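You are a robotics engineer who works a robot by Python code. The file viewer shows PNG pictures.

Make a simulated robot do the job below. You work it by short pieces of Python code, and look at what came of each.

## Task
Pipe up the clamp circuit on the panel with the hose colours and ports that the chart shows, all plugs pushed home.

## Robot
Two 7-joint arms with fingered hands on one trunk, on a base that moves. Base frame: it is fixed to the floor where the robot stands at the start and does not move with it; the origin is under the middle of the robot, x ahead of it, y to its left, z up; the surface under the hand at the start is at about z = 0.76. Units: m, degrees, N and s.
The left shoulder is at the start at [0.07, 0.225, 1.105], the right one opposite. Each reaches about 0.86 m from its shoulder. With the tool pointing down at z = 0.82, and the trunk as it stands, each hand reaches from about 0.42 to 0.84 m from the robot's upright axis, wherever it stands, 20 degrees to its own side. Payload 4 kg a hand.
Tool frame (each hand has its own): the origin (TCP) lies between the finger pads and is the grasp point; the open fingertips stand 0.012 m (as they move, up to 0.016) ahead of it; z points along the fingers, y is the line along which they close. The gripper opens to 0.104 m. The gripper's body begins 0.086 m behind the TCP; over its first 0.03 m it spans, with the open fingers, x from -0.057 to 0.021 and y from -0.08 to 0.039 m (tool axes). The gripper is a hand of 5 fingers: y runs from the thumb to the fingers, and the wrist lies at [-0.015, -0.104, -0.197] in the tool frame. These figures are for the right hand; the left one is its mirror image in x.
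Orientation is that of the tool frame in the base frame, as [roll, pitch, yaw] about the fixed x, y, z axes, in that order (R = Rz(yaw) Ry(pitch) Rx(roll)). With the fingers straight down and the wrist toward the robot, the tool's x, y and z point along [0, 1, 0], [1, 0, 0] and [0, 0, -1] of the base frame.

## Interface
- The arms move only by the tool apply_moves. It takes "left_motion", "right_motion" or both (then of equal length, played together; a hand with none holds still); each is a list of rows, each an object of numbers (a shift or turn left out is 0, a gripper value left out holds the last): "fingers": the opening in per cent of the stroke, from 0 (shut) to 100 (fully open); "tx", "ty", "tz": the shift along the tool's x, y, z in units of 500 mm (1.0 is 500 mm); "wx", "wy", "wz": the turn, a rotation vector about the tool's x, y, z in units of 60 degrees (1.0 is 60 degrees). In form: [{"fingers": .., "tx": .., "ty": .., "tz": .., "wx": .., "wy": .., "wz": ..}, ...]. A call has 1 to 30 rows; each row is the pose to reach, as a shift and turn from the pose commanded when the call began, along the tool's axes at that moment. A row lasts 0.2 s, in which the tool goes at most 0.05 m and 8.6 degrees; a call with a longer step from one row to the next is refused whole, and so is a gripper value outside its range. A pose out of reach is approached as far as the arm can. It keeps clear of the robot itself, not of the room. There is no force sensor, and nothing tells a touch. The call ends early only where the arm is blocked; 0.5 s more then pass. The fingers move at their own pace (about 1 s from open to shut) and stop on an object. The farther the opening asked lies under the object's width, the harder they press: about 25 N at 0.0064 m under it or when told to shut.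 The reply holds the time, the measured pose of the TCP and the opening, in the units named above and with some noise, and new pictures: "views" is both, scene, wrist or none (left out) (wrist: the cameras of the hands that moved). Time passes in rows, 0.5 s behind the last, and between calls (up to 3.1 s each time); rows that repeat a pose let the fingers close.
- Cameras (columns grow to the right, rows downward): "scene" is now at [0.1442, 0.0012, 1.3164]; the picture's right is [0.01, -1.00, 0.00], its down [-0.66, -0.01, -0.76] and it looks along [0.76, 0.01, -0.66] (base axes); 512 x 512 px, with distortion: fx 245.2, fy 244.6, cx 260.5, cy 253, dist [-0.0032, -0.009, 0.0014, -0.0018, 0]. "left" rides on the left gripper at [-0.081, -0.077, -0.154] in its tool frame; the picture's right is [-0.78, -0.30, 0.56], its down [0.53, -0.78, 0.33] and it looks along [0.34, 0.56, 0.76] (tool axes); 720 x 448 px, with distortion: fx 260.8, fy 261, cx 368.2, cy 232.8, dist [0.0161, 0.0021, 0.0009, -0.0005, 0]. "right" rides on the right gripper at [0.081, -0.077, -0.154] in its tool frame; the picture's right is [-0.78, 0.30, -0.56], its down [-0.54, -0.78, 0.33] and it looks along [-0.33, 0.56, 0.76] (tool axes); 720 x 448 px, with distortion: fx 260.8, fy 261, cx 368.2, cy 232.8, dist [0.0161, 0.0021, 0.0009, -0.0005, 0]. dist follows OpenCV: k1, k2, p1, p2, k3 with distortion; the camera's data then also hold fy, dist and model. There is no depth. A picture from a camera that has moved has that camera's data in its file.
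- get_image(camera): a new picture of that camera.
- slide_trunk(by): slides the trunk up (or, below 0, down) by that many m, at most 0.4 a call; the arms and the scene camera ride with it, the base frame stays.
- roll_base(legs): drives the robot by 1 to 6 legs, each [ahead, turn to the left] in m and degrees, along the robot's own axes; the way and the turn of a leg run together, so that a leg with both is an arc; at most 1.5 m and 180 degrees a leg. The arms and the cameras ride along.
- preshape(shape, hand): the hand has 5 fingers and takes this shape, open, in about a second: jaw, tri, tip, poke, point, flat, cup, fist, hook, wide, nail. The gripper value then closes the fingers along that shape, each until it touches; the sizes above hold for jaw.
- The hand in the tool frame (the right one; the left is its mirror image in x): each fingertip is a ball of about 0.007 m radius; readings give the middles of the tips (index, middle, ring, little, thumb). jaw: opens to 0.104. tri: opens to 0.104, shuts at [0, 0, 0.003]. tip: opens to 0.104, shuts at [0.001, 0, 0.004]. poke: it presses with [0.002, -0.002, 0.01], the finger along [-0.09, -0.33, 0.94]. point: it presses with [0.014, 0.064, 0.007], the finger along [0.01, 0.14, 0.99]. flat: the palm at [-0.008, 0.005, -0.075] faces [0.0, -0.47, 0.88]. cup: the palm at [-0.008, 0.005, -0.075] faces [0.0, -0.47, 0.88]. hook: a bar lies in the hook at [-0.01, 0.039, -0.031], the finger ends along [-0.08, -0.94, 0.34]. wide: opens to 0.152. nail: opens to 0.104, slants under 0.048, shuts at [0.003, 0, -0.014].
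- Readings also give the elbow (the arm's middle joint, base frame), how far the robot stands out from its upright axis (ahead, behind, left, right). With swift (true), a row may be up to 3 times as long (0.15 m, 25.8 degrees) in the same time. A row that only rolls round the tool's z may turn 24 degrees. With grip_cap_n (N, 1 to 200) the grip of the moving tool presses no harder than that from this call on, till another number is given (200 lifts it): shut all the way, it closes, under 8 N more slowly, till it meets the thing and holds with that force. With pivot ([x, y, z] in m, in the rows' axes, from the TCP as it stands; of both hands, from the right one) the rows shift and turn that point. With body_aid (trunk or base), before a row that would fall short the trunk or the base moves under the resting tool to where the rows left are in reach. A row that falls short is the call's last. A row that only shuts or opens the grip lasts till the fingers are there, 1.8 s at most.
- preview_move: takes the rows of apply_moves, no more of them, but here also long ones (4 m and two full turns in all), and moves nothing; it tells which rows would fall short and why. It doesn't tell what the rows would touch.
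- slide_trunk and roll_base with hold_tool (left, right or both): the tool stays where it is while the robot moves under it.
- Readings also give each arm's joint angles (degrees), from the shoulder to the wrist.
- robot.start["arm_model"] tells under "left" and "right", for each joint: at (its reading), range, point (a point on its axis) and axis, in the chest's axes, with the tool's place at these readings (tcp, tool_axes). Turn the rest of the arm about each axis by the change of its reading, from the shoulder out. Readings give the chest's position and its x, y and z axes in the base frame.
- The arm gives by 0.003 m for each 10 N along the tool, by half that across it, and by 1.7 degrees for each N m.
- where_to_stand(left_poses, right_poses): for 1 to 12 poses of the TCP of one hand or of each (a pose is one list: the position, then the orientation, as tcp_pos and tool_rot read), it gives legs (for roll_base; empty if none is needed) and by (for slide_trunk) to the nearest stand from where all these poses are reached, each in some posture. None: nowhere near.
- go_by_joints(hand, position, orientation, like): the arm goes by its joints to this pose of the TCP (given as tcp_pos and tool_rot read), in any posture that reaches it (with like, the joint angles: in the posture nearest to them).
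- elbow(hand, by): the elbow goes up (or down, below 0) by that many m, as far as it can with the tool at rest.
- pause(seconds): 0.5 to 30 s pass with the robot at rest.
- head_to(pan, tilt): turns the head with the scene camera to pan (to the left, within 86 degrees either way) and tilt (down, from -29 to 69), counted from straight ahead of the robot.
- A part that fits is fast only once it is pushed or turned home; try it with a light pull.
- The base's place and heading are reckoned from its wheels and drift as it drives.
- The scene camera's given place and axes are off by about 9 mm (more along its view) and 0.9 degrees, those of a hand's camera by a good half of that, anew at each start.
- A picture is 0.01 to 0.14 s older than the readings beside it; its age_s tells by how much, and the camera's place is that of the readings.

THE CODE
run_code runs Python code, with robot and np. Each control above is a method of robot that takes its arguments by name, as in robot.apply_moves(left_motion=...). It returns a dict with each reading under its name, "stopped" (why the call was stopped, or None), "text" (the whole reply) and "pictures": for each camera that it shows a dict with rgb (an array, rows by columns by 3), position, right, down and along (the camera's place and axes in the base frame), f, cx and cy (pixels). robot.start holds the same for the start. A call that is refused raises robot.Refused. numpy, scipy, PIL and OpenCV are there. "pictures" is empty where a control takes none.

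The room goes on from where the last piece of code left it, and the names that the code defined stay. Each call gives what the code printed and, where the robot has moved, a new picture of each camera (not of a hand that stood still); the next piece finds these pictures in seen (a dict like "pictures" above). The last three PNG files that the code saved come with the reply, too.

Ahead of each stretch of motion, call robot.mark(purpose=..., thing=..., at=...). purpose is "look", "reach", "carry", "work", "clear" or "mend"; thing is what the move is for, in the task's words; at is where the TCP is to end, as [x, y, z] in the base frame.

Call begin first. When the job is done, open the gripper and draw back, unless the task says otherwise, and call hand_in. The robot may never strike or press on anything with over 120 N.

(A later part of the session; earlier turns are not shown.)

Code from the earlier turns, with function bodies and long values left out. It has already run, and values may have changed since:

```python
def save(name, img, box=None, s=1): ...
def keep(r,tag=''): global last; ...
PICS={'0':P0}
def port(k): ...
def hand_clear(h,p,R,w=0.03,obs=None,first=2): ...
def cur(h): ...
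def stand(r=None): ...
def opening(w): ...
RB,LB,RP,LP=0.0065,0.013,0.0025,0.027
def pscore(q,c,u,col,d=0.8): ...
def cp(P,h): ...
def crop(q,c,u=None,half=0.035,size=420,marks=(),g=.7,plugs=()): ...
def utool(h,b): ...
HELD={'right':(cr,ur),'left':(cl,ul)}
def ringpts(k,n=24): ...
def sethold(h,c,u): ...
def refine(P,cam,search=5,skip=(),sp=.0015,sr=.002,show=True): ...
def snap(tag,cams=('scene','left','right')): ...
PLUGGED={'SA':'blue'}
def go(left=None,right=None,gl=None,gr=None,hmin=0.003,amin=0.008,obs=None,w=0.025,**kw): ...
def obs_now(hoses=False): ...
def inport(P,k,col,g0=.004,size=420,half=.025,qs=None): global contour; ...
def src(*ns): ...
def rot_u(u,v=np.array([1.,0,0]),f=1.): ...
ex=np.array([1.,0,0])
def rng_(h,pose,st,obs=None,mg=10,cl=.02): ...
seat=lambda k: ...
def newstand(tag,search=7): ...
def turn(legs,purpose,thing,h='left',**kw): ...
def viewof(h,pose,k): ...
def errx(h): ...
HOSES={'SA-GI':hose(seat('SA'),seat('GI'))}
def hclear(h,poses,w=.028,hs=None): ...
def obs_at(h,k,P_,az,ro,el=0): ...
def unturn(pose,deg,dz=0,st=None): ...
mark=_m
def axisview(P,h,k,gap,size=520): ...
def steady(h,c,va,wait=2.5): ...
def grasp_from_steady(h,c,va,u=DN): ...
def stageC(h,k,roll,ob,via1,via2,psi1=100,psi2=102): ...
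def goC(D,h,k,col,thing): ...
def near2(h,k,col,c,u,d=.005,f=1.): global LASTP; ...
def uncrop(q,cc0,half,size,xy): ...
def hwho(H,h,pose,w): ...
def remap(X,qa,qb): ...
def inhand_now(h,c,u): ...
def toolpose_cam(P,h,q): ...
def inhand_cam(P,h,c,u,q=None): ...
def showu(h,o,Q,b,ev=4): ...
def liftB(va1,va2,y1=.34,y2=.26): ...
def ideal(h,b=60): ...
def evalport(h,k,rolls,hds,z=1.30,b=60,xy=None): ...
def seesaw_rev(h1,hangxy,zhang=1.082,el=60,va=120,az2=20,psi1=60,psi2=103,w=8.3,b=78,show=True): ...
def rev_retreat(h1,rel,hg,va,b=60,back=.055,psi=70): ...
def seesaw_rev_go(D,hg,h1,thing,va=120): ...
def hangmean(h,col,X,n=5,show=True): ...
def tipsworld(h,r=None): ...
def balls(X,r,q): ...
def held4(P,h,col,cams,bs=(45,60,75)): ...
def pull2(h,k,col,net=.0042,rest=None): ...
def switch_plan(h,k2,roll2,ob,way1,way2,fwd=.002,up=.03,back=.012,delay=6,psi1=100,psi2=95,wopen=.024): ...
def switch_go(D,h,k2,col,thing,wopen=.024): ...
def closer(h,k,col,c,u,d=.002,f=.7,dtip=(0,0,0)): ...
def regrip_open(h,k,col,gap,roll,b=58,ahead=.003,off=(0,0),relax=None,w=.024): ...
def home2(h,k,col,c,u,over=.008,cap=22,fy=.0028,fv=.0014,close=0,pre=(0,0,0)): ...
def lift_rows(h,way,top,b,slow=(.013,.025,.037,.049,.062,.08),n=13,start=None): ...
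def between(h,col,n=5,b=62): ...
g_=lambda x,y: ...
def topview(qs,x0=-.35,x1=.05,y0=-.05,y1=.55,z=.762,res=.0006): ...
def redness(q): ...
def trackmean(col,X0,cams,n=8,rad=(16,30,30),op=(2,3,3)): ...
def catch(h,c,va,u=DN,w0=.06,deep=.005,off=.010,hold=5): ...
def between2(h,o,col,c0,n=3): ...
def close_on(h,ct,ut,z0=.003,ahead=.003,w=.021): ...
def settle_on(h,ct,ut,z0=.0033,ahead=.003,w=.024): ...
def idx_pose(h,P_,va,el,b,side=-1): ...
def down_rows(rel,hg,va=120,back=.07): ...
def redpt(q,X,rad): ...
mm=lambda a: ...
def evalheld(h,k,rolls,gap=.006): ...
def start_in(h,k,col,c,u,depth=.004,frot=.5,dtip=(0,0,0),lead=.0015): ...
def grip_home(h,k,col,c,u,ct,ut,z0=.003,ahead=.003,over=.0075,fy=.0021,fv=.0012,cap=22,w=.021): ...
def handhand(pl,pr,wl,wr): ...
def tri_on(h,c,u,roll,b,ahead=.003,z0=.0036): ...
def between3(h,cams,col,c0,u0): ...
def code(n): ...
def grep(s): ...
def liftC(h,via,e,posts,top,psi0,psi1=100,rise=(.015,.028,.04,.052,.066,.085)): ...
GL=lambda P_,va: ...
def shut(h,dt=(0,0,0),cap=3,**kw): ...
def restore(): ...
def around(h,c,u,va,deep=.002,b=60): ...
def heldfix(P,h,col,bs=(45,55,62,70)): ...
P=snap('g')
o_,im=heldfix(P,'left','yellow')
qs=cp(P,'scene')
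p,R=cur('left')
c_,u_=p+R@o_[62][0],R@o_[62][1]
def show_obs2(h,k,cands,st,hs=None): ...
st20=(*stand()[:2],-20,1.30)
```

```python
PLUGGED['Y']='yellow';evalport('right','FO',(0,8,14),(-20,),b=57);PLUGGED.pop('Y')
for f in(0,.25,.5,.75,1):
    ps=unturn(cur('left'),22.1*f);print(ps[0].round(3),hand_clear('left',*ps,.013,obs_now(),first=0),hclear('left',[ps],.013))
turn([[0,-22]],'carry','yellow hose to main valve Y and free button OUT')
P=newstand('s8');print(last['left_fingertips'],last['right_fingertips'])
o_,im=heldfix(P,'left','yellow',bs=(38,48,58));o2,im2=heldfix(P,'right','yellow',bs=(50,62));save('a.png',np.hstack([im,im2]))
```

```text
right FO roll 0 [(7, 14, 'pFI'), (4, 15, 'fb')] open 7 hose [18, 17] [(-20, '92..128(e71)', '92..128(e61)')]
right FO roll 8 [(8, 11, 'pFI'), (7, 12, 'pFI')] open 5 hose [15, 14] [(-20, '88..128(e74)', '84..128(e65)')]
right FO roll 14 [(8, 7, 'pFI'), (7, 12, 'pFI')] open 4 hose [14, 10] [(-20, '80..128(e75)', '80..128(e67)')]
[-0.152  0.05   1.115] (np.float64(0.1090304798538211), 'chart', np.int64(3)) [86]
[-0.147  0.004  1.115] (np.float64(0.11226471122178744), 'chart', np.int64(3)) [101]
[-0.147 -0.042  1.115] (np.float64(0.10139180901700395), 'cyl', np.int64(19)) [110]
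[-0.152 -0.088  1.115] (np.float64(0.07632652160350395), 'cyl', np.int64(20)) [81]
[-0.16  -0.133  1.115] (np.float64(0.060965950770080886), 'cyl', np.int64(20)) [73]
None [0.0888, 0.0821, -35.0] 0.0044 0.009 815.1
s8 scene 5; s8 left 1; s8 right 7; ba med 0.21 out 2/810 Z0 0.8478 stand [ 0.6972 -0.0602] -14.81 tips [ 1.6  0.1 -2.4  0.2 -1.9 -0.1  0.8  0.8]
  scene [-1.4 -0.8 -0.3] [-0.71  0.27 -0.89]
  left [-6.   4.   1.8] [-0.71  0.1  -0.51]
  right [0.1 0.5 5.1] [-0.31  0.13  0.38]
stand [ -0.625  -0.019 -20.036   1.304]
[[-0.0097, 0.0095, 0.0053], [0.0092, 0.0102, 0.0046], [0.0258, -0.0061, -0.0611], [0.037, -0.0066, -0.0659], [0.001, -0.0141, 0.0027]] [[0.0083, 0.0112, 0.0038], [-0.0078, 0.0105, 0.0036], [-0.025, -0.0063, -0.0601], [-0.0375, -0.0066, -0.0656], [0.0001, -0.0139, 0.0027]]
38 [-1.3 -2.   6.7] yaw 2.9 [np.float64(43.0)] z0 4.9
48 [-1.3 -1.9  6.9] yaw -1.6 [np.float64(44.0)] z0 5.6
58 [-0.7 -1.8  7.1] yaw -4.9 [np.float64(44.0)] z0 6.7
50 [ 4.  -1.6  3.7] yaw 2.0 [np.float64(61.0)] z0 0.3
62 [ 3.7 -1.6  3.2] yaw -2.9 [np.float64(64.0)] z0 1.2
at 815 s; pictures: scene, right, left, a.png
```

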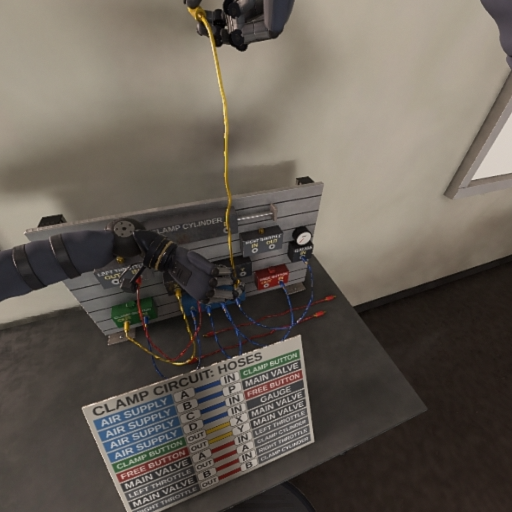

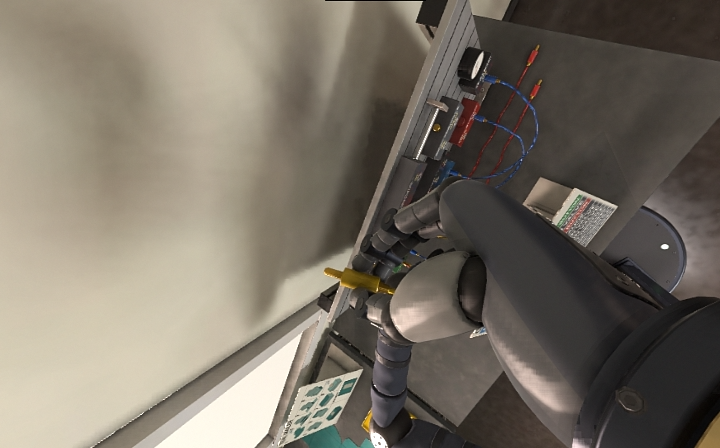

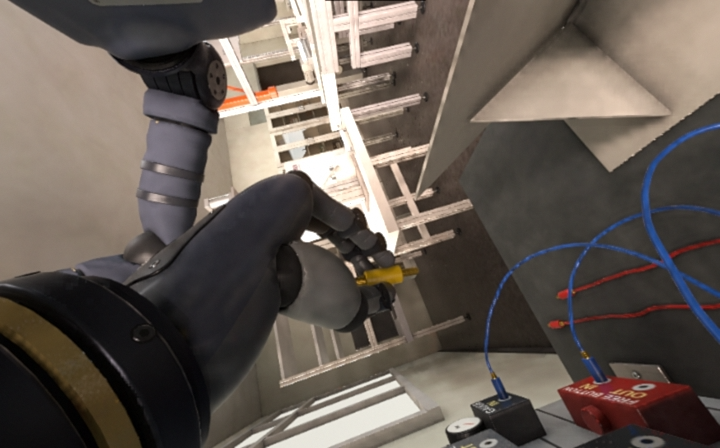

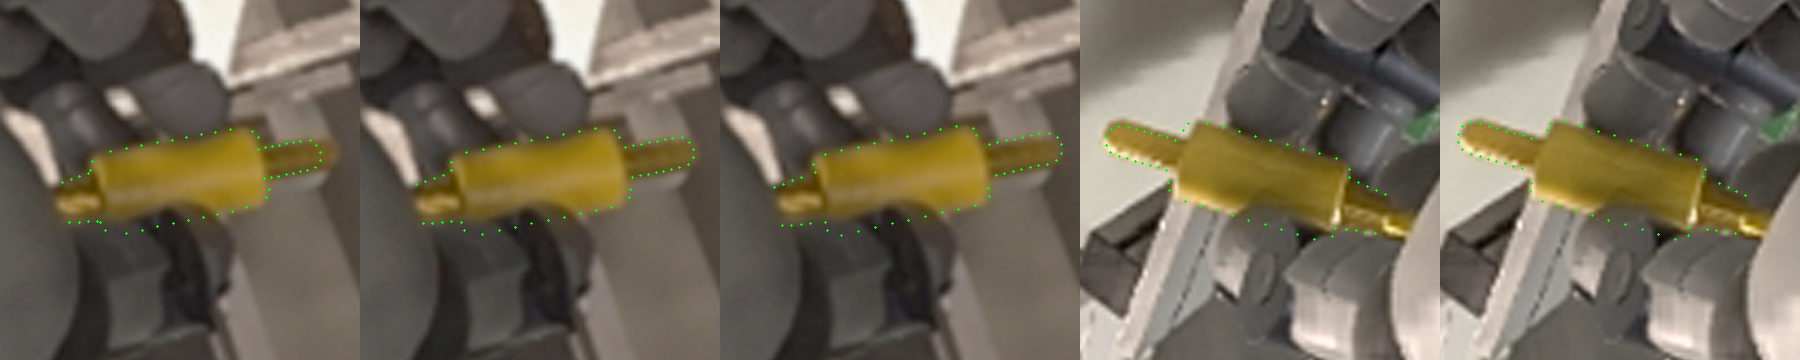

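```python
u_=utool('left',51);u_[1]=-.04;HELD['left']=(np.array([-.0011,-.0017,.0068]),u_/np.linalg.norm(u_))
u_=utool('right',60);u_[1]=-.03;HELD['right']=(np.array([.0037,-.0015,.0034]),u_/np.linalg.norm(u_))
evalheld('left','Y',(15,22,30),gap=0.)
ob=obs_at('right','Y',[-.115,.165,.06],27,57);print(cur('left')[0],cur('right')[0],ob[0])
D=stageC('left','Y',22,ob,[np.array([-.125,-.165,1.08]),np.array([-.08,-.188,1.0])],[np.array([-.125,-.22,1.38]),np.array([-.125,-.33,1.15])],psi1=98,psi2=100)
print(hclear('left',D['left'],.013),hclear('right',D['right'],.013))
```

```text
left Y 15 [[(0, 3, 'mv'), (1, 8, 'mv')], [(0, 3, 'mv'), (1, 8, 'mv')]] hose [48, 49] 92..136(e69) 84..132(e63)
left Y 22 [[(0, 3, 'mv'), (1, 8, 'mv')], [(0, 3, 'mv'), (1, 8, 'mv')]] hose [44, 45] 80..136(e75) 72..136(e69)
left Y 30 [[(0, 3, 'mv'), (1, 8, 'mv')], [(0, 3, 'mv'), (1, 8, 'mv')]] hose [39, 39] 64..136(e81) 64..132(e76)
[-0.1602 -0.1333  1.1155] [-0.1045 -0.1319  1.5302] [-0.115  -0.357   1.0228]
way (np.float64(0.03110514708903963), -0.02, -0.015)
way (np.float64(0.10017112000945182), 0, 0.01)
left n 19 min mg 14 arm 76 hand 31 minq6 52 end q [  75.    4.  -98.   75. -131.  101.   25.]
right n 19 min mg 24 arm 225 hand 91 minq6 64 end q [ 62.  46. -67.  85. -90.  64. -78.]
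sep 94
0 dist 0.417 ends 0.387 low 1.130 xmin -0.174 clear L 10 R 25 room 144 chart
2 dist 0.378 ends 0.350 low 1.120 xmin -0.225 clear L 10 R 19 room 139 chart
4 dist 0.335 ends 0.310 low 1.105 xmin -0.254 clear L 12 R 18 room 131 chart
6 dist 0.296 ends 0.275 low 1.088 xmin -0.266 clear L 14 R 17 room 120 chart
8 dist 0.264 ends 0.248 low 1.067 xmin -0.267 clear L 15 R 17 room 91 chart
10 dist 0.238 ends 0.228 low 1.042 xmin -0.263 clear L 16 R 18 room 56 chart
12 dist 0.217 ends 0.211 low 1.017 xmin -0.258 clear L 16 R 19 room 22 chart
14 dist 0.199 ends 0.199 low 0.986 xmin -0.250 clear L 17 R 20 room 39 chart
16 dist 0.188 ends 0.192 low 0.939 xmin -0.235 clear L 16 R 22 room 73 mv
18 dist 0.186 ends 0.192 low 0.914 xmin -0.227 clear L 16 R 23 room 60 mv
43 48
[75, 80, 90, 101, 115, 124, 116, 107, 98, 89, 82, 75, 67, 60, 53, 48, 45, 44, 43] [501, 490, 475, 462, 446, 421, 390, 359, 328, 297, 265, 234, 204, 173, 143, 112, 80, 58, 48]
at 815 s; pictures: none, as the robot has not moved
```

```python
r=goC(D,'left','Y','yellow','yellow plug to main valve Y')
if r is not None:
    c,u=r;P=PICS['m1'];_=inhand_cam(P,'left',c,u,q=refine(P,'left',show=False));print(last['left_fingertips'],last['right_fingertips'])
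```

```text
left at [-0.0462 -0.1889  0.9665] err [ 0.3 -1.3  0.2] [ 0.2 -0.1 -0.1] q [  89.   -1. -120.   74. -110.   86.   34.] psi 114 arm 117 chart w 0.0044 z 1.306 t 819.5
right at [-0.115  -0.357   1.0228] err [ 0.9 -1.  -1.6] [-0.  -0.  -0.1] q [ 62.  46. -68.  85. -90.  63. -78.] psi 77 arm 230 ga w 0.0066 z 1.306 t 819.5
left RI MB Y FO shift [-0.7  0.5 -0.7] [ 0.09 -0.06 -0.03] res 0.15
right RI RO MB Y FO shift [ 0.2 -0.1 -0.9] [0.02 0.03 0.02] res 0.18
tip-port mm [-13.9  -1.4   1.8] az -1.6 el 3.3 vs held [ 0.1 -1.4  1.8] [52.0, 55.0]
in hand [-1.2 -1.7  6.5] z0 5.6 b 53.3 yaw -4.9 tips(i,m,t) s [  5.1 -10.5  -3.8] v [ 6.  -4.7  1.2] y [ 11.2  11.9 -11.7] hand-cmd [ 0.2 -0.7 -0. ]
[[-0.0097, 0.0095, 0.0053], [0.0092, 0.0102, 0.0046], [0.0258, -0.0061, -0.0611], [0.037, -0.0066, -0.0659], [0.0019, -0.0134, 0.0027]] [[0.0083, 0.0112, 0.0038], [-0.0091, 0.0112, 0.0045], [-0.025, -0.0063, -0.0601], [-0.0375, -0.0066, -0.0656], [0.0001, -0.0139, 0.0027]]
at 820 s; pictures: scene, right, left, a.png
```

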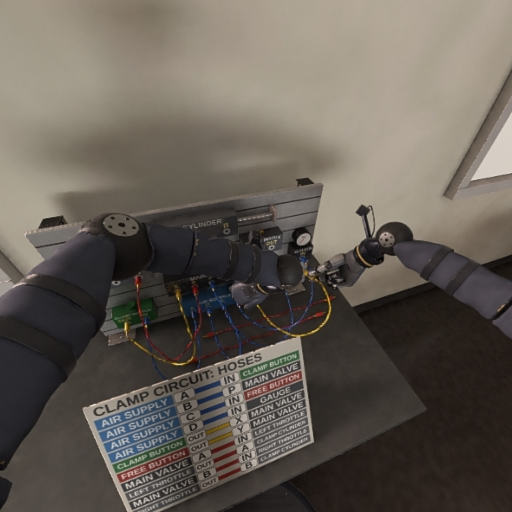

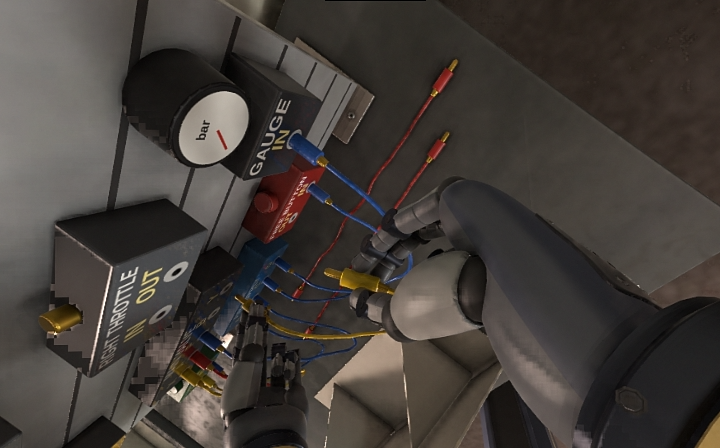

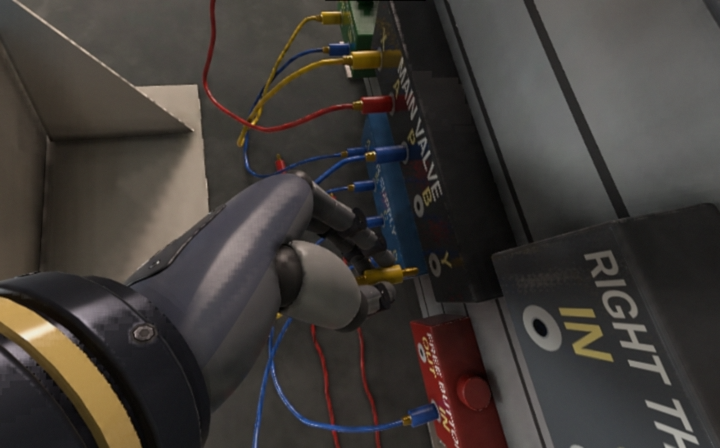

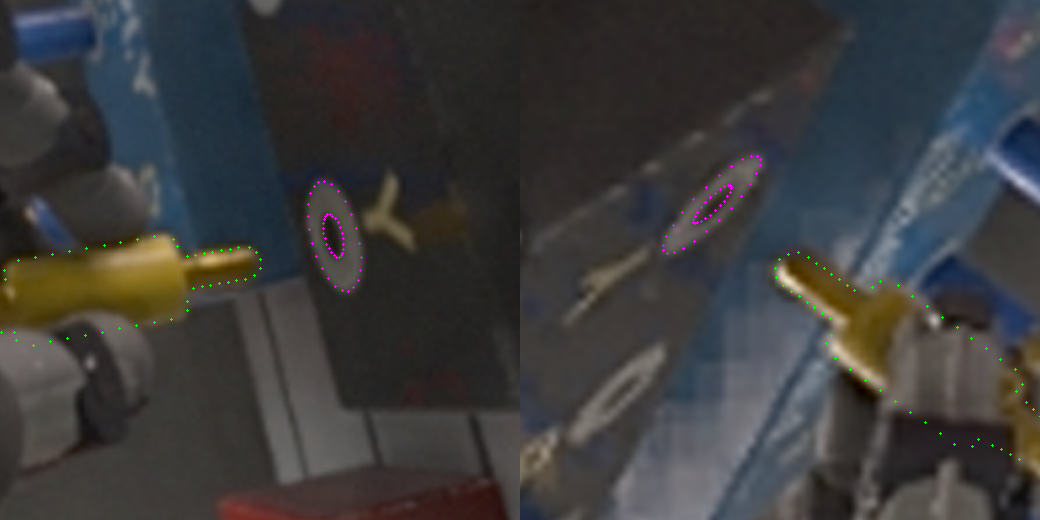

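```python
r=near2('left','Y','yellow',c,u)
if r: c,u=r;print(((c+LP*u-port('Y'))*1e3).round(1),u.round(3))
```

```text
left at [-0.0372 -0.1884  0.9665] err [ 0.5 -1.4 -0.9] [-0.   0.2 -0.1] q [  88.   -0. -118.   70. -107.   86.   29.] psi 113 arm 122 cyl w 0.0044 z 1.306 t 820.5
track [0.4 0.1 0.4] ncc 0.93
track [-0.1  0.1  0.1] ncc 0.95
ball-port mm [-7.7  0.4 -0.9] az -0.2 el -1.8 [49.0, 47.0]
[-5.2  0.3 -0.7] [ 1.    -0.002 -0.018]
at 820 s; pictures: scene, left, a.png
```

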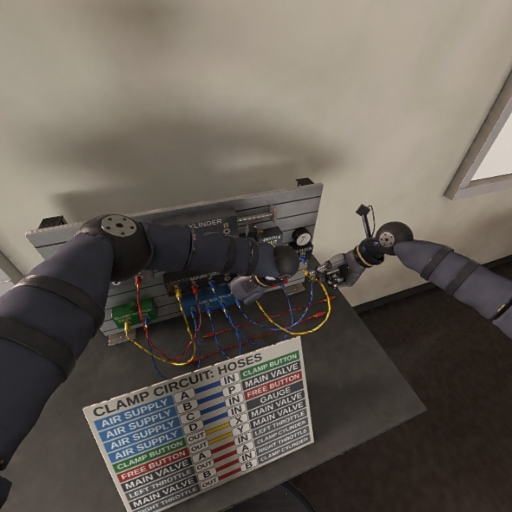

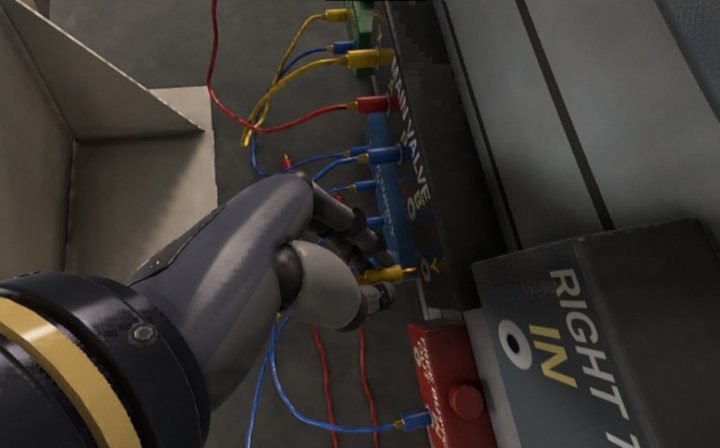

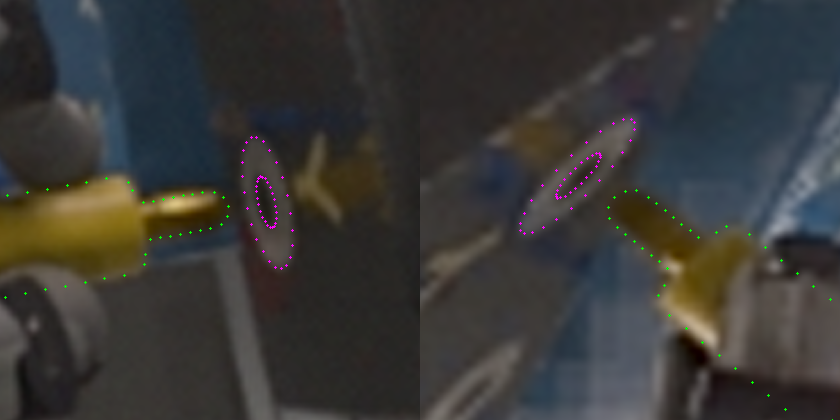

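```python
def start_in(h,k,col,c,u,depth=.004,frot=.5,dtip=(0,0,0),lead=.0015,cap=None):
    sethold(h,c+np.array(dtip),u);R=rot_u(u,f=frot)@cur(h)[1];ct,ut=HELD[h];uu=R@ut;rows=[];d0=(c+LP*u-port(k))[0];ty=R[:,1]*[0,1,1]
    for d in[x for x in(-.003,-.001,.001,.0025,.005,.0078) if d0+.0008<x<depth-.001]+[depth]:
        f=np.clip((d-.0005)/.007,0,1);w=uu*(1-f)+ex*f;rows.append((port(k)+d*ex-LP*w-R@ct-ty*lead*np.clip((d-.004)/.006,0,1),R))
    if cap is None: ok=go(**{h:rows,'g'+h[0]:0},hmin=-.003,w=.01)
    else: ok=go(**{h:rows[:-2],'g'+h[0]:0},hmin=-.003,w=.01) and go(**{h:rows[-2:],'g'+h[0]:0},hmin=-.003,w=.01,grip_cap_n=cap)
    P=snap('e');c,u,im=inport(P,k,col,g0=.017-depth);save('a.png',axisview(P,h,k,max(0,port(k)[0]-c[0]-LB)));inhand_cam(P,h,c,u);return c,u
c,u=start_in('left','Y','yellow',c,u,depth=.0105,cap=7)
```

```text
left at [-0.0271 -0.189   0.9669] err [-1.2 -1.  -0.3] [-0.3  0.2 -0.1] q [  88.   -0. -118.   69. -107.   85.   28.] psi 113 arm 116 cyl w 0.0044 z 1.306 t 821.7
left at [-0.0216 -0.1902  0.9673] err [-0.9  0.5 -0.7] [-0.1  0.3 -0.1] q [  88.   -1. -118.   68. -107.   85.   27.] psi 113 arm 109 cyl w 0.0032 z 1.306 t 822.7
track [-0.6 -0.3 -0. ] ncc 0.67
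track [0.5 0.1 0.5] ncc 0.82
Y gap 6.1 az 0.4 el -0.6 centre off [-0.   0.4] [22.0, 23.0]
track [-0.6 -0.3 -0. ] ncc 0.67
track [0.5 0.1 0.5] ncc 0.82
track [-0.6 -0.3 -0. ] ncc 0.67
track [0.5 0.1 0.5] ncc 0.82
in hand [-1.  -1.4  6.2] z0 5.4 b 52.7 yaw -4.2 tips(i,m,t) s [ 6.4 -8.9 -1.6] v [ 6.4 -3.5  1.6] y [  9.4  11.1 -11.9] hand-cmd [-2.1  0.6 -0.5]
at 823 s; pictures: scene, left, a.png
```

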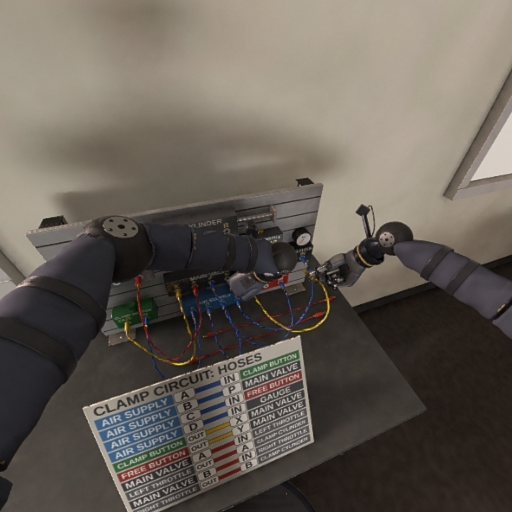

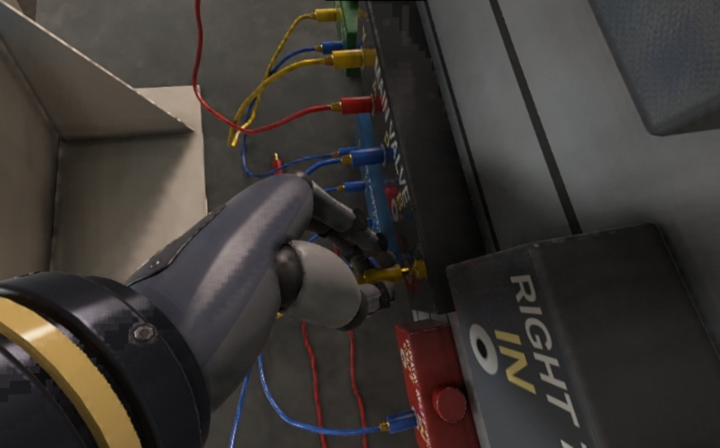

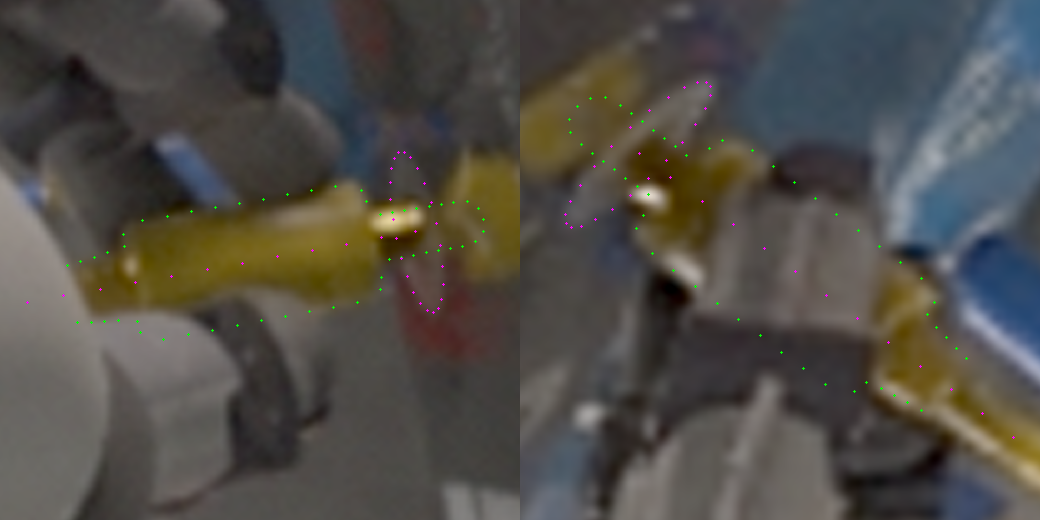

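```python
r=regrip_open('left','Y','yellow',.0061,22,b=57,ahead=.003,off=(.0004,0),w=.021)
if r: c,u,ct,ut=r
```

```text
left at [-0.0241 -0.1905  0.9656] err [-0.6 -0.5 -0.3] [-0.2 -0.3 -0.1] q [  89.    2. -118.   71. -108.   82.   23.] psi 113 arm 112 cyl w 0.0195 z 1.306 t 824.8
track [0.6 0.2 0.2] ncc 0.65
track [ 0.3 -0.1  0.3] ncc 0.80
Y gap 6.2 az 0.9 el 1.3 centre off [-0.2 -0.4] [43.0, 23.0]
track [0.6 0.2 0.2] ncc 0.65
track [ 0.3 -0.1  0.3] ncc 0.80
in hand [-2.1 -0.7  5.7] z0 4.4 b 58.3 yaw 0.5 tips(i,m,t) s [ 5.4 -9.2 -2.9] v [ 2.8 -3.7  1. ] y [ 18.9  18.9 -18.5] hand-cmd [ 0.   0.3 -0.2]
at 825 s; pictures: scene, left, a.png
```

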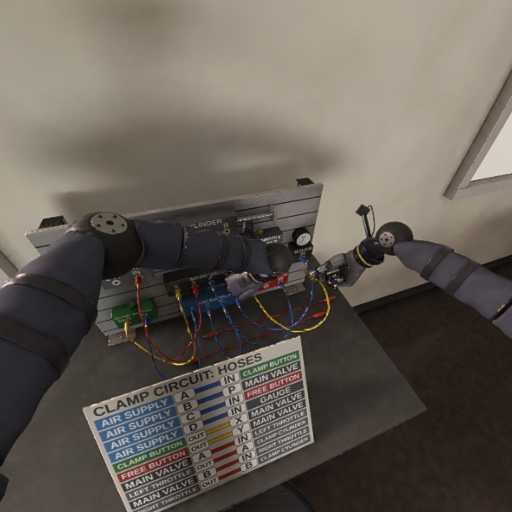

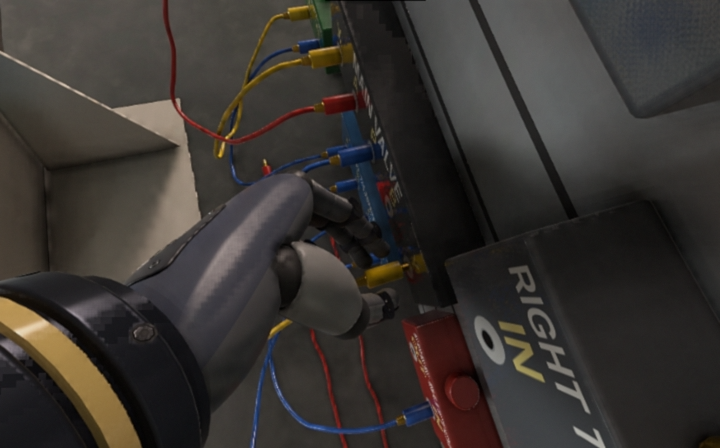

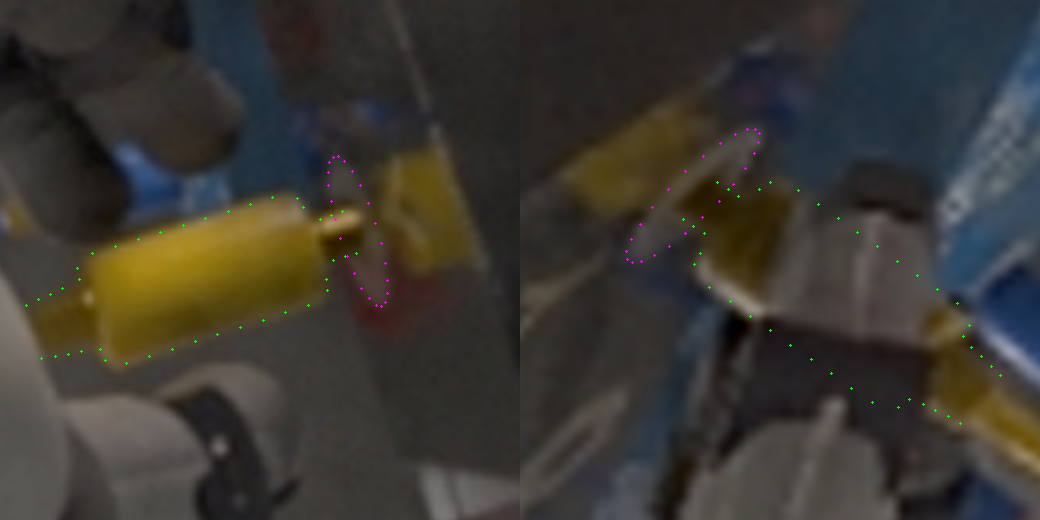

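```python
c,u=grip_home('left','Y','yellow',c,u,ct,ut,ahead=.0035)
```

```text
left at [-0.0244 -0.1913  0.9646] err [-0.1 -0.1 -1.1] [-0.2 -0.2  0.1] q [  89.    2. -119.   71. -108.   82.   23.] psi 114 arm 112 cyl w 0.0069 z 1.306 t 826.7
gaps [20.9 20. ]
left at [-0.0107 -0.1935  0.9647] err [-7.   2.  -0.8] [0.1 0.1 0.2] q [  88.    1. -118.   68. -108.   82.   21.] psi 113 arm 104 cyl w 0.0058 z 1.307 t 828.0
track [ 0.2 -0.3 -0.4] ncc 0.49
track [-0.3  0.  -0. ] ncc 0.72
Y gap 1.2 az -1.4 el 0.7 centre off [ 0.3 -0.2] [16.0, 17.0]
track [ 0.2 -0.2 -0.4] ncc 0.50
track [-0.3  0.  -0. ] ncc 0.72
track [ 0.2 -0.3 -0.4] ncc 0.49
track [-0.3  0.  -0. ] ncc 0.72
in hand [-2.6  0.   2.9] z0 1.2 b 57.0 yaw -1.6 tips(i,m,t) s [ 7.4 -9.5 -3.2] v [ 2.9 -5.4 -0.9] y [ 10.2   7.7 -11. ] hand-cmd [-7.2  2.1 -1.1]
at 828 s; pictures: scene, left, a.png
```

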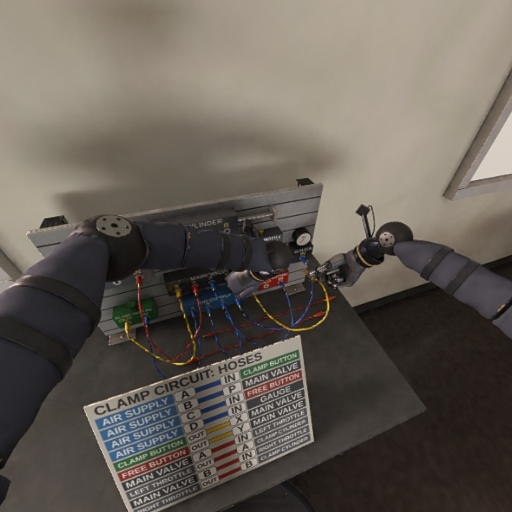

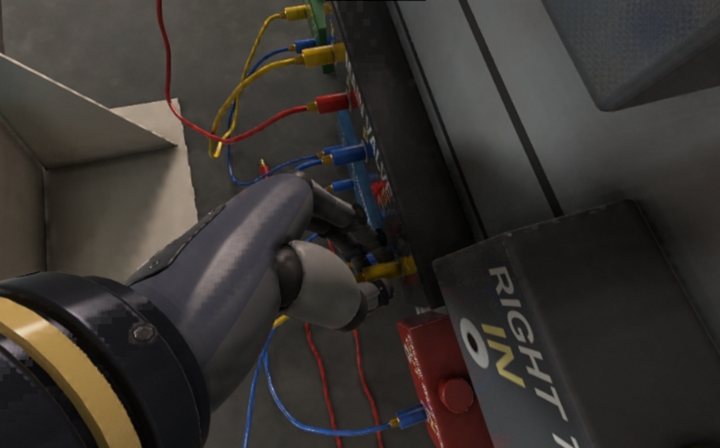

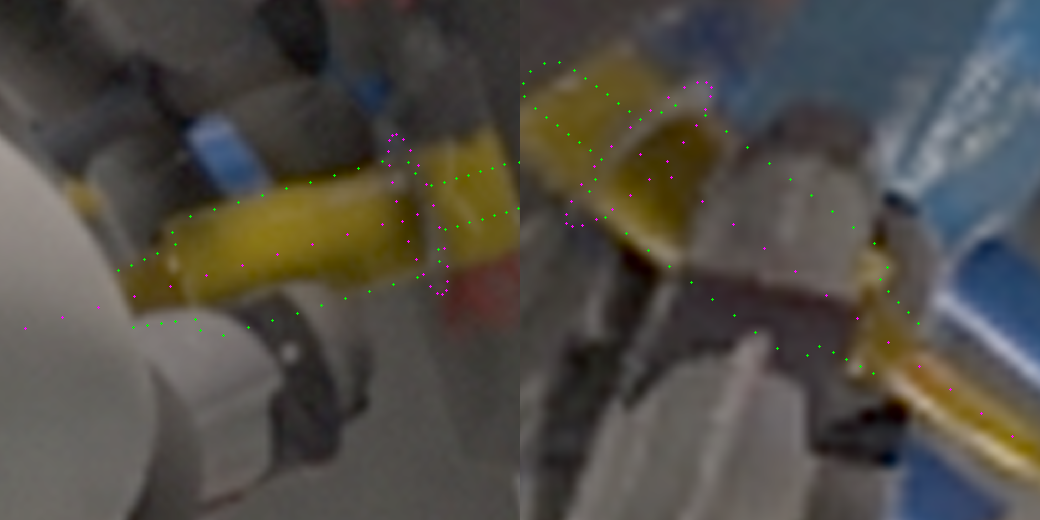

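```python
c,u=pull2('left','Y','yellow',net=.004,rest=(0,-.0003,-.0005));print(errx('left'))
```

```text
left at [-0.0223 -0.1911  0.9645] err [ 2.4 -1.2 -1.6] [-0.2 -0.4  0.2] q [  88.    1. -119.   70. -109.   82.   23.] psi 114 arm 108 cyl w 0.0053 z 1.307 t 828.8
track [1.2 0.4 0.4] ncc 0.54
track [ 0.3 -0.2  0.2] ncc 0.73
Y gap 1.4 az -2.3 el -0.2 centre off [0.6 0.1] [20.0, 15.0]
track [1.2 0.4 0.4] ncc 0.54
track [ 0.3 -0.3  0.2] ncc 0.73
[ 0.0024 -0.0012 -0.0016]
at 829 s; pictures: scene, a.png
```

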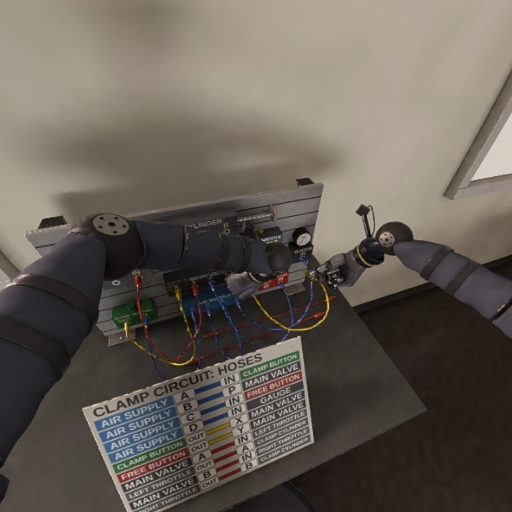

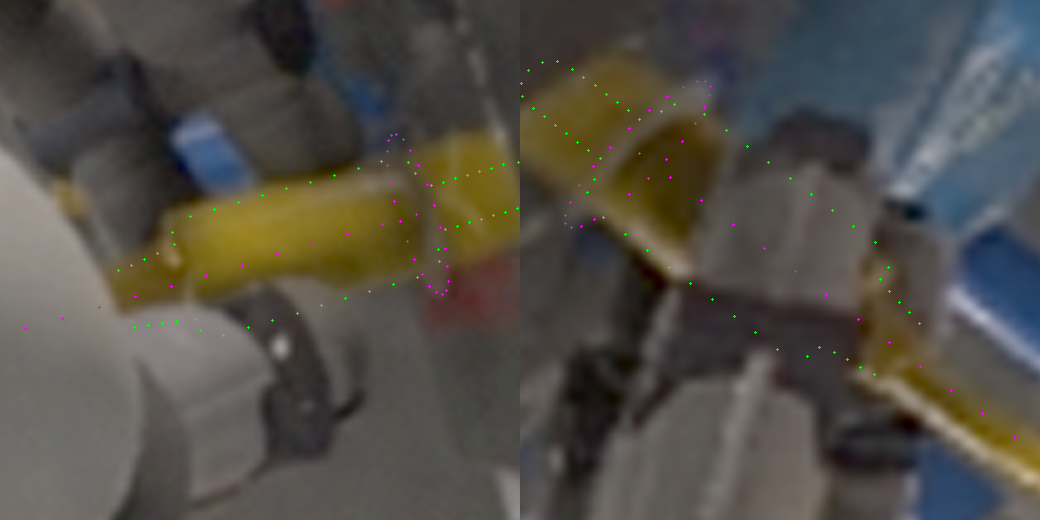

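```python
p,R=cur('left');e=errx('left');n0=(p+e*[.6,.5,.3],R);mark('clear','yellow plug in main valve Y',n0[0])
ok=go(left=[n0]*2,gl=opening(.022),hmin=-.006,grip_cap_n=6,w=.018)
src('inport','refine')
def gapfit(P,k,col,cams,skip=(),g0=.0005,show=True):
    qs=[refine(P,x,skip=tuple(skip)+(k,)+tuple(PLUGGED),show=show) for x in cams];K=port(k);gs=np.arange(-.002,.0071,.00025);out=[]
    for q in qs:
        sc=[max(pscore(q,K-[LB+g_,dy,dz],ex,col,.9) for dy in(-.0005,0,.0005) for dz in(-.0005,0,.0005)) for g_ in gs];i=int(np.argmax(sc));out.append((round(gs[i]*1e3,2),round(float(sc[i]))))
    print(k,'gap by view',out)
    return np.hstack([crop(q,K-[.012,0,0],half=.025,size=520,g=.6,marks=[ringpts(k)],plugs=[seat(k)]) for q in qs])
P=snap('e');save('a.png',gapfit(P,'Y','yellow',('left','right')))
```

```text
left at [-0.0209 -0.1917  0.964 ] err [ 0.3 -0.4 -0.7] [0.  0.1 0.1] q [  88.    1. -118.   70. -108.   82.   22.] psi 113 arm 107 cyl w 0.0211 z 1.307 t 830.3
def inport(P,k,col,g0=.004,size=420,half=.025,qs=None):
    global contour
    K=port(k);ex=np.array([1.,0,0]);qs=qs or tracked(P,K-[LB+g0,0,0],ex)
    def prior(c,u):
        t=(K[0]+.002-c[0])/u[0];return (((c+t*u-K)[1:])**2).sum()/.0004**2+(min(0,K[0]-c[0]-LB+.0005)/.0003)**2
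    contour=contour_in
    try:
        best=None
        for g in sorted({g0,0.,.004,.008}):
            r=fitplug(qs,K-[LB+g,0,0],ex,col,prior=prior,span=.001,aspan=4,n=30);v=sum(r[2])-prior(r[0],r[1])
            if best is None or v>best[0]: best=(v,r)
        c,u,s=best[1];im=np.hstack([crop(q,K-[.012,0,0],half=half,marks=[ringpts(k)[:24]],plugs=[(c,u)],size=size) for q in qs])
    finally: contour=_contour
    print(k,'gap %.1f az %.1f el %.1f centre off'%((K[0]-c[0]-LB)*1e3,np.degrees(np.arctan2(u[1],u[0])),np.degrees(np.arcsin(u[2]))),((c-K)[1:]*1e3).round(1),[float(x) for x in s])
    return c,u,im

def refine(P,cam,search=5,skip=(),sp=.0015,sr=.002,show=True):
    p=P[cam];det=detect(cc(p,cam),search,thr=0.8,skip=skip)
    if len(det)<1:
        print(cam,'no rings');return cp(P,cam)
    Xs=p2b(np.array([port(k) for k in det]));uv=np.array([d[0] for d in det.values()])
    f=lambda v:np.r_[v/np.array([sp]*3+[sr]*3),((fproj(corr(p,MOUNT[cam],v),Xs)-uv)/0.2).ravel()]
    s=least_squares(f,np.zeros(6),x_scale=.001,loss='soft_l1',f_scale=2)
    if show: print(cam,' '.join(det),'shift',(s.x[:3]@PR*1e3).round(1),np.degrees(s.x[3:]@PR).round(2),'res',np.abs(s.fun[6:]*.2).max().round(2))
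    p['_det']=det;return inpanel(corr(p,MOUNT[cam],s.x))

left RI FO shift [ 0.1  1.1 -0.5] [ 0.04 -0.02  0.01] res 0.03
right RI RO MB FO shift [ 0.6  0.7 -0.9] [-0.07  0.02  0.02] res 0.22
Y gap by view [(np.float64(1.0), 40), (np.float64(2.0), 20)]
at 830 s; pictures: scene, left, a.png
```

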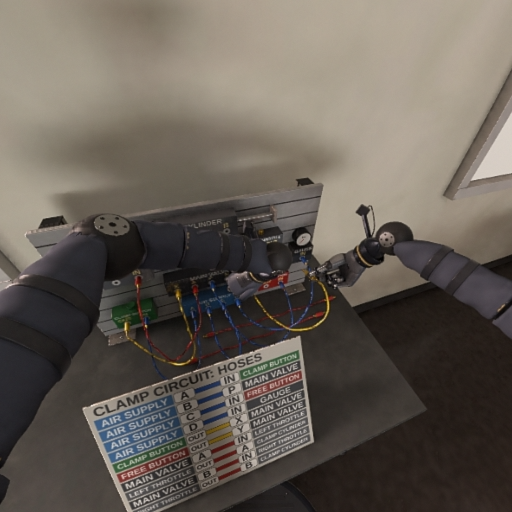

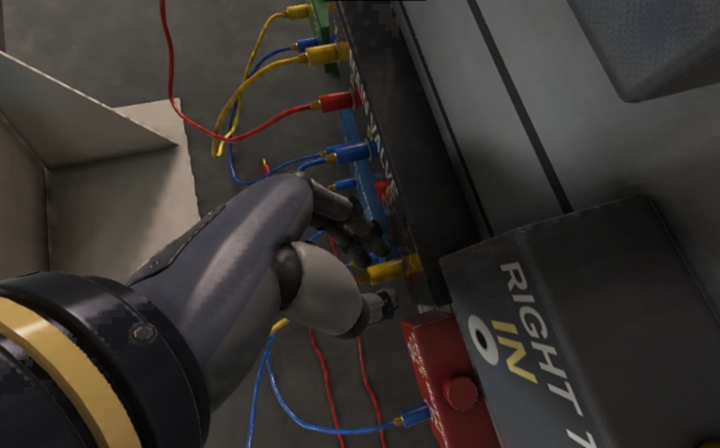

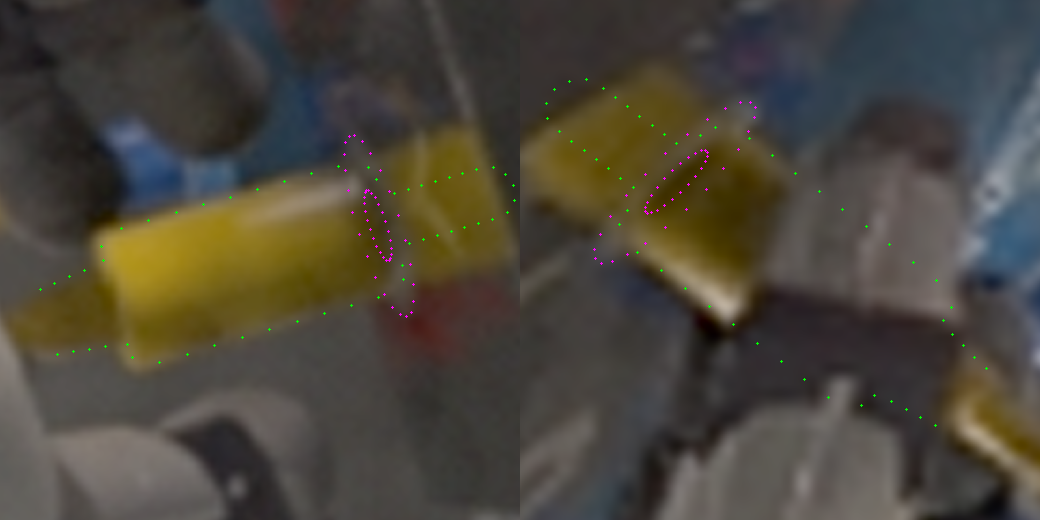

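```python
ims=[gapfit(P,k,col,('left',),skip=('Y',),show=False) for k,col in(('P','blue'),('MA','red'),('X','yellow'),('FI','blue'))];save('a.png',np.vstack([np.hstack(ims[:2]),np.hstack(ims[2:])]))
```

```text
P gap by view [(np.float64(-0.75), 17)]
MA gap by view [(np.float64(0.75), 41)]
X gap by view [(np.float64(0.5), 44)]
FI gap by view [(np.float64(0.0), 46)]
at 830 s; pictures: a.png
```

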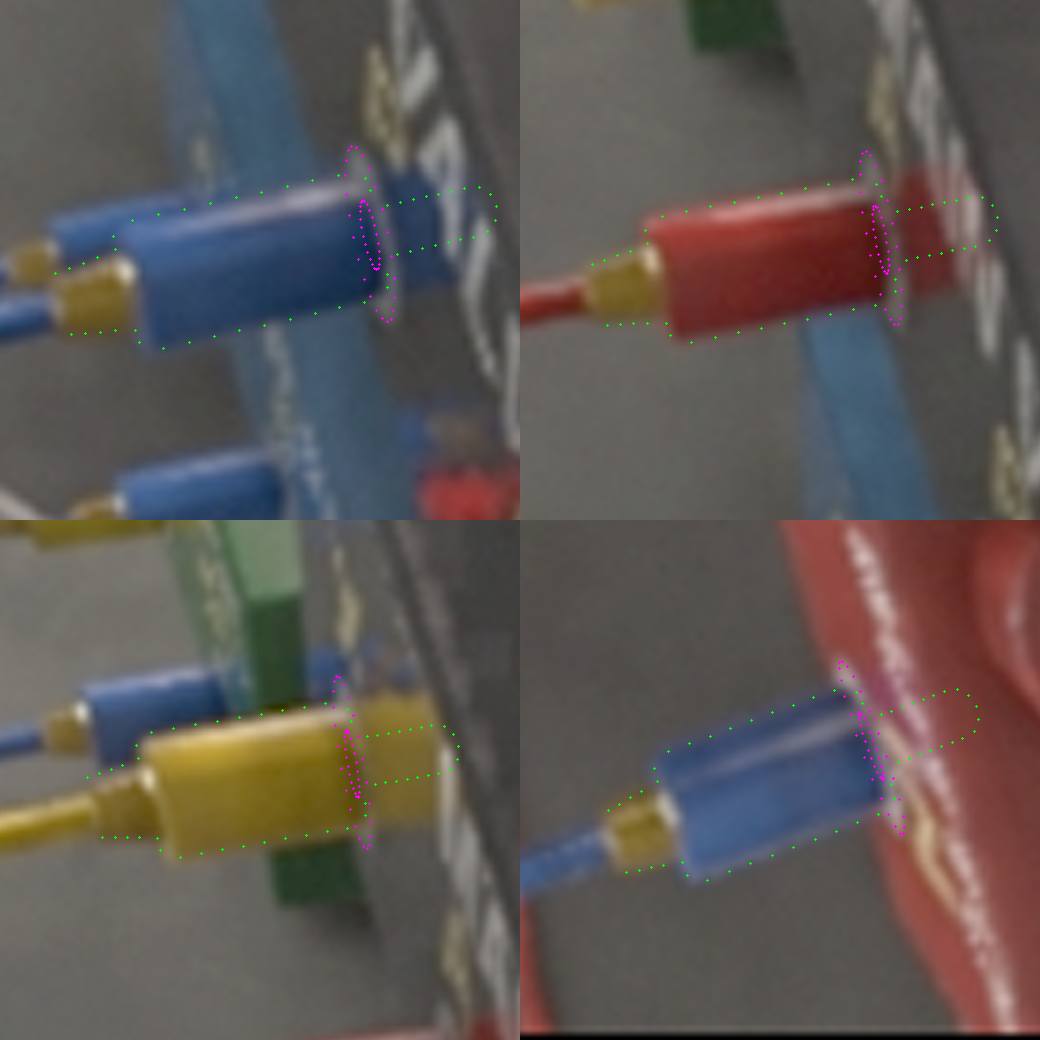

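```python
c,u=port('Y')-[LB+.001,0,0],ex.copy();ct,ut,_,_=inhand_cam(P,'left',c,u,q=refine(P,'left',skip=('Y',)+tuple(PLUGGED),show=False))
c,u=grip_home('left','Y','yellow',c,u,ct,ut,ahead=.0052,z0=.0034,over=.008)
P=PICS['e'];save('b.png',gapfit(P,'Y','yellow',('left','right')))
```

```text
in hand [-5.6 -0.2  4.8] z0 1.1 b 57.0 yaw -0.1 tips(i,m,t) s [  2.5 -12.1  -5.6] v [ 2.8 -7.5 -1.9] y [ 18.   18.2 -19.1] hand-cmd [-0.4  0.3 -0.5]
left at [-0.0207 -0.1909  0.9658] err [ 1.5 -0.9  0.6] [-0.   0.   0.1] q [  89.    2. -118.   70. -108.   82.   22.] psi 113 arm 106 cyl w 0.0062 z 1.307 t 832.0
gaps [22.1 21.2]
left at [-0.0117 -0.1932  0.9654] err [-6.   1.8 -0.6] [0.1 0.3 0.2] q [  88.    1. -118.   68. -108.   82.   21.] psi 113 arm 104 cyl w 0.0038 z 1.306 t 833.0
track [-0.2  0.1 -0.3] ncc 0.48
track [-0.5  0.   0. ] ncc 0.73
Y gap 0.3 az -2.8 el -0.4 centre off [0.7 0.1] [15.0, 19.0]
track [-0.2  0.1 -0.3] ncc 0.48
track [-0.5  0.   0. ] ncc 0.73
track [-0.2  0.1 -0.3] ncc 0.48
track [-0.5  0.   0. ] ncc 0.73
in hand [-3.2  0.4  4. ] z0 1.8 b 55.7 yaw -2.6 tips(i,m,t) s [ 4.  -7.3 -2.7] v [ 2.9 -4.  -0.4] y [ 10.9   8.4 -10.6] hand-cmd [-6.5  2.1 -0.9]
left RI FO shift [-0.6  0.8  0.2] [ 0.04  0.05 -0.01] res 0.05
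right RI RO FO shift [-0.5  0.1 -0.8] [0.03 0.01 0.02] res 0.06
Y gap by view [(np.float64(1.75), 18), (np.float64(1.5), 22)]
at 833 s; pictures: scene, left, a.png, b.png
```

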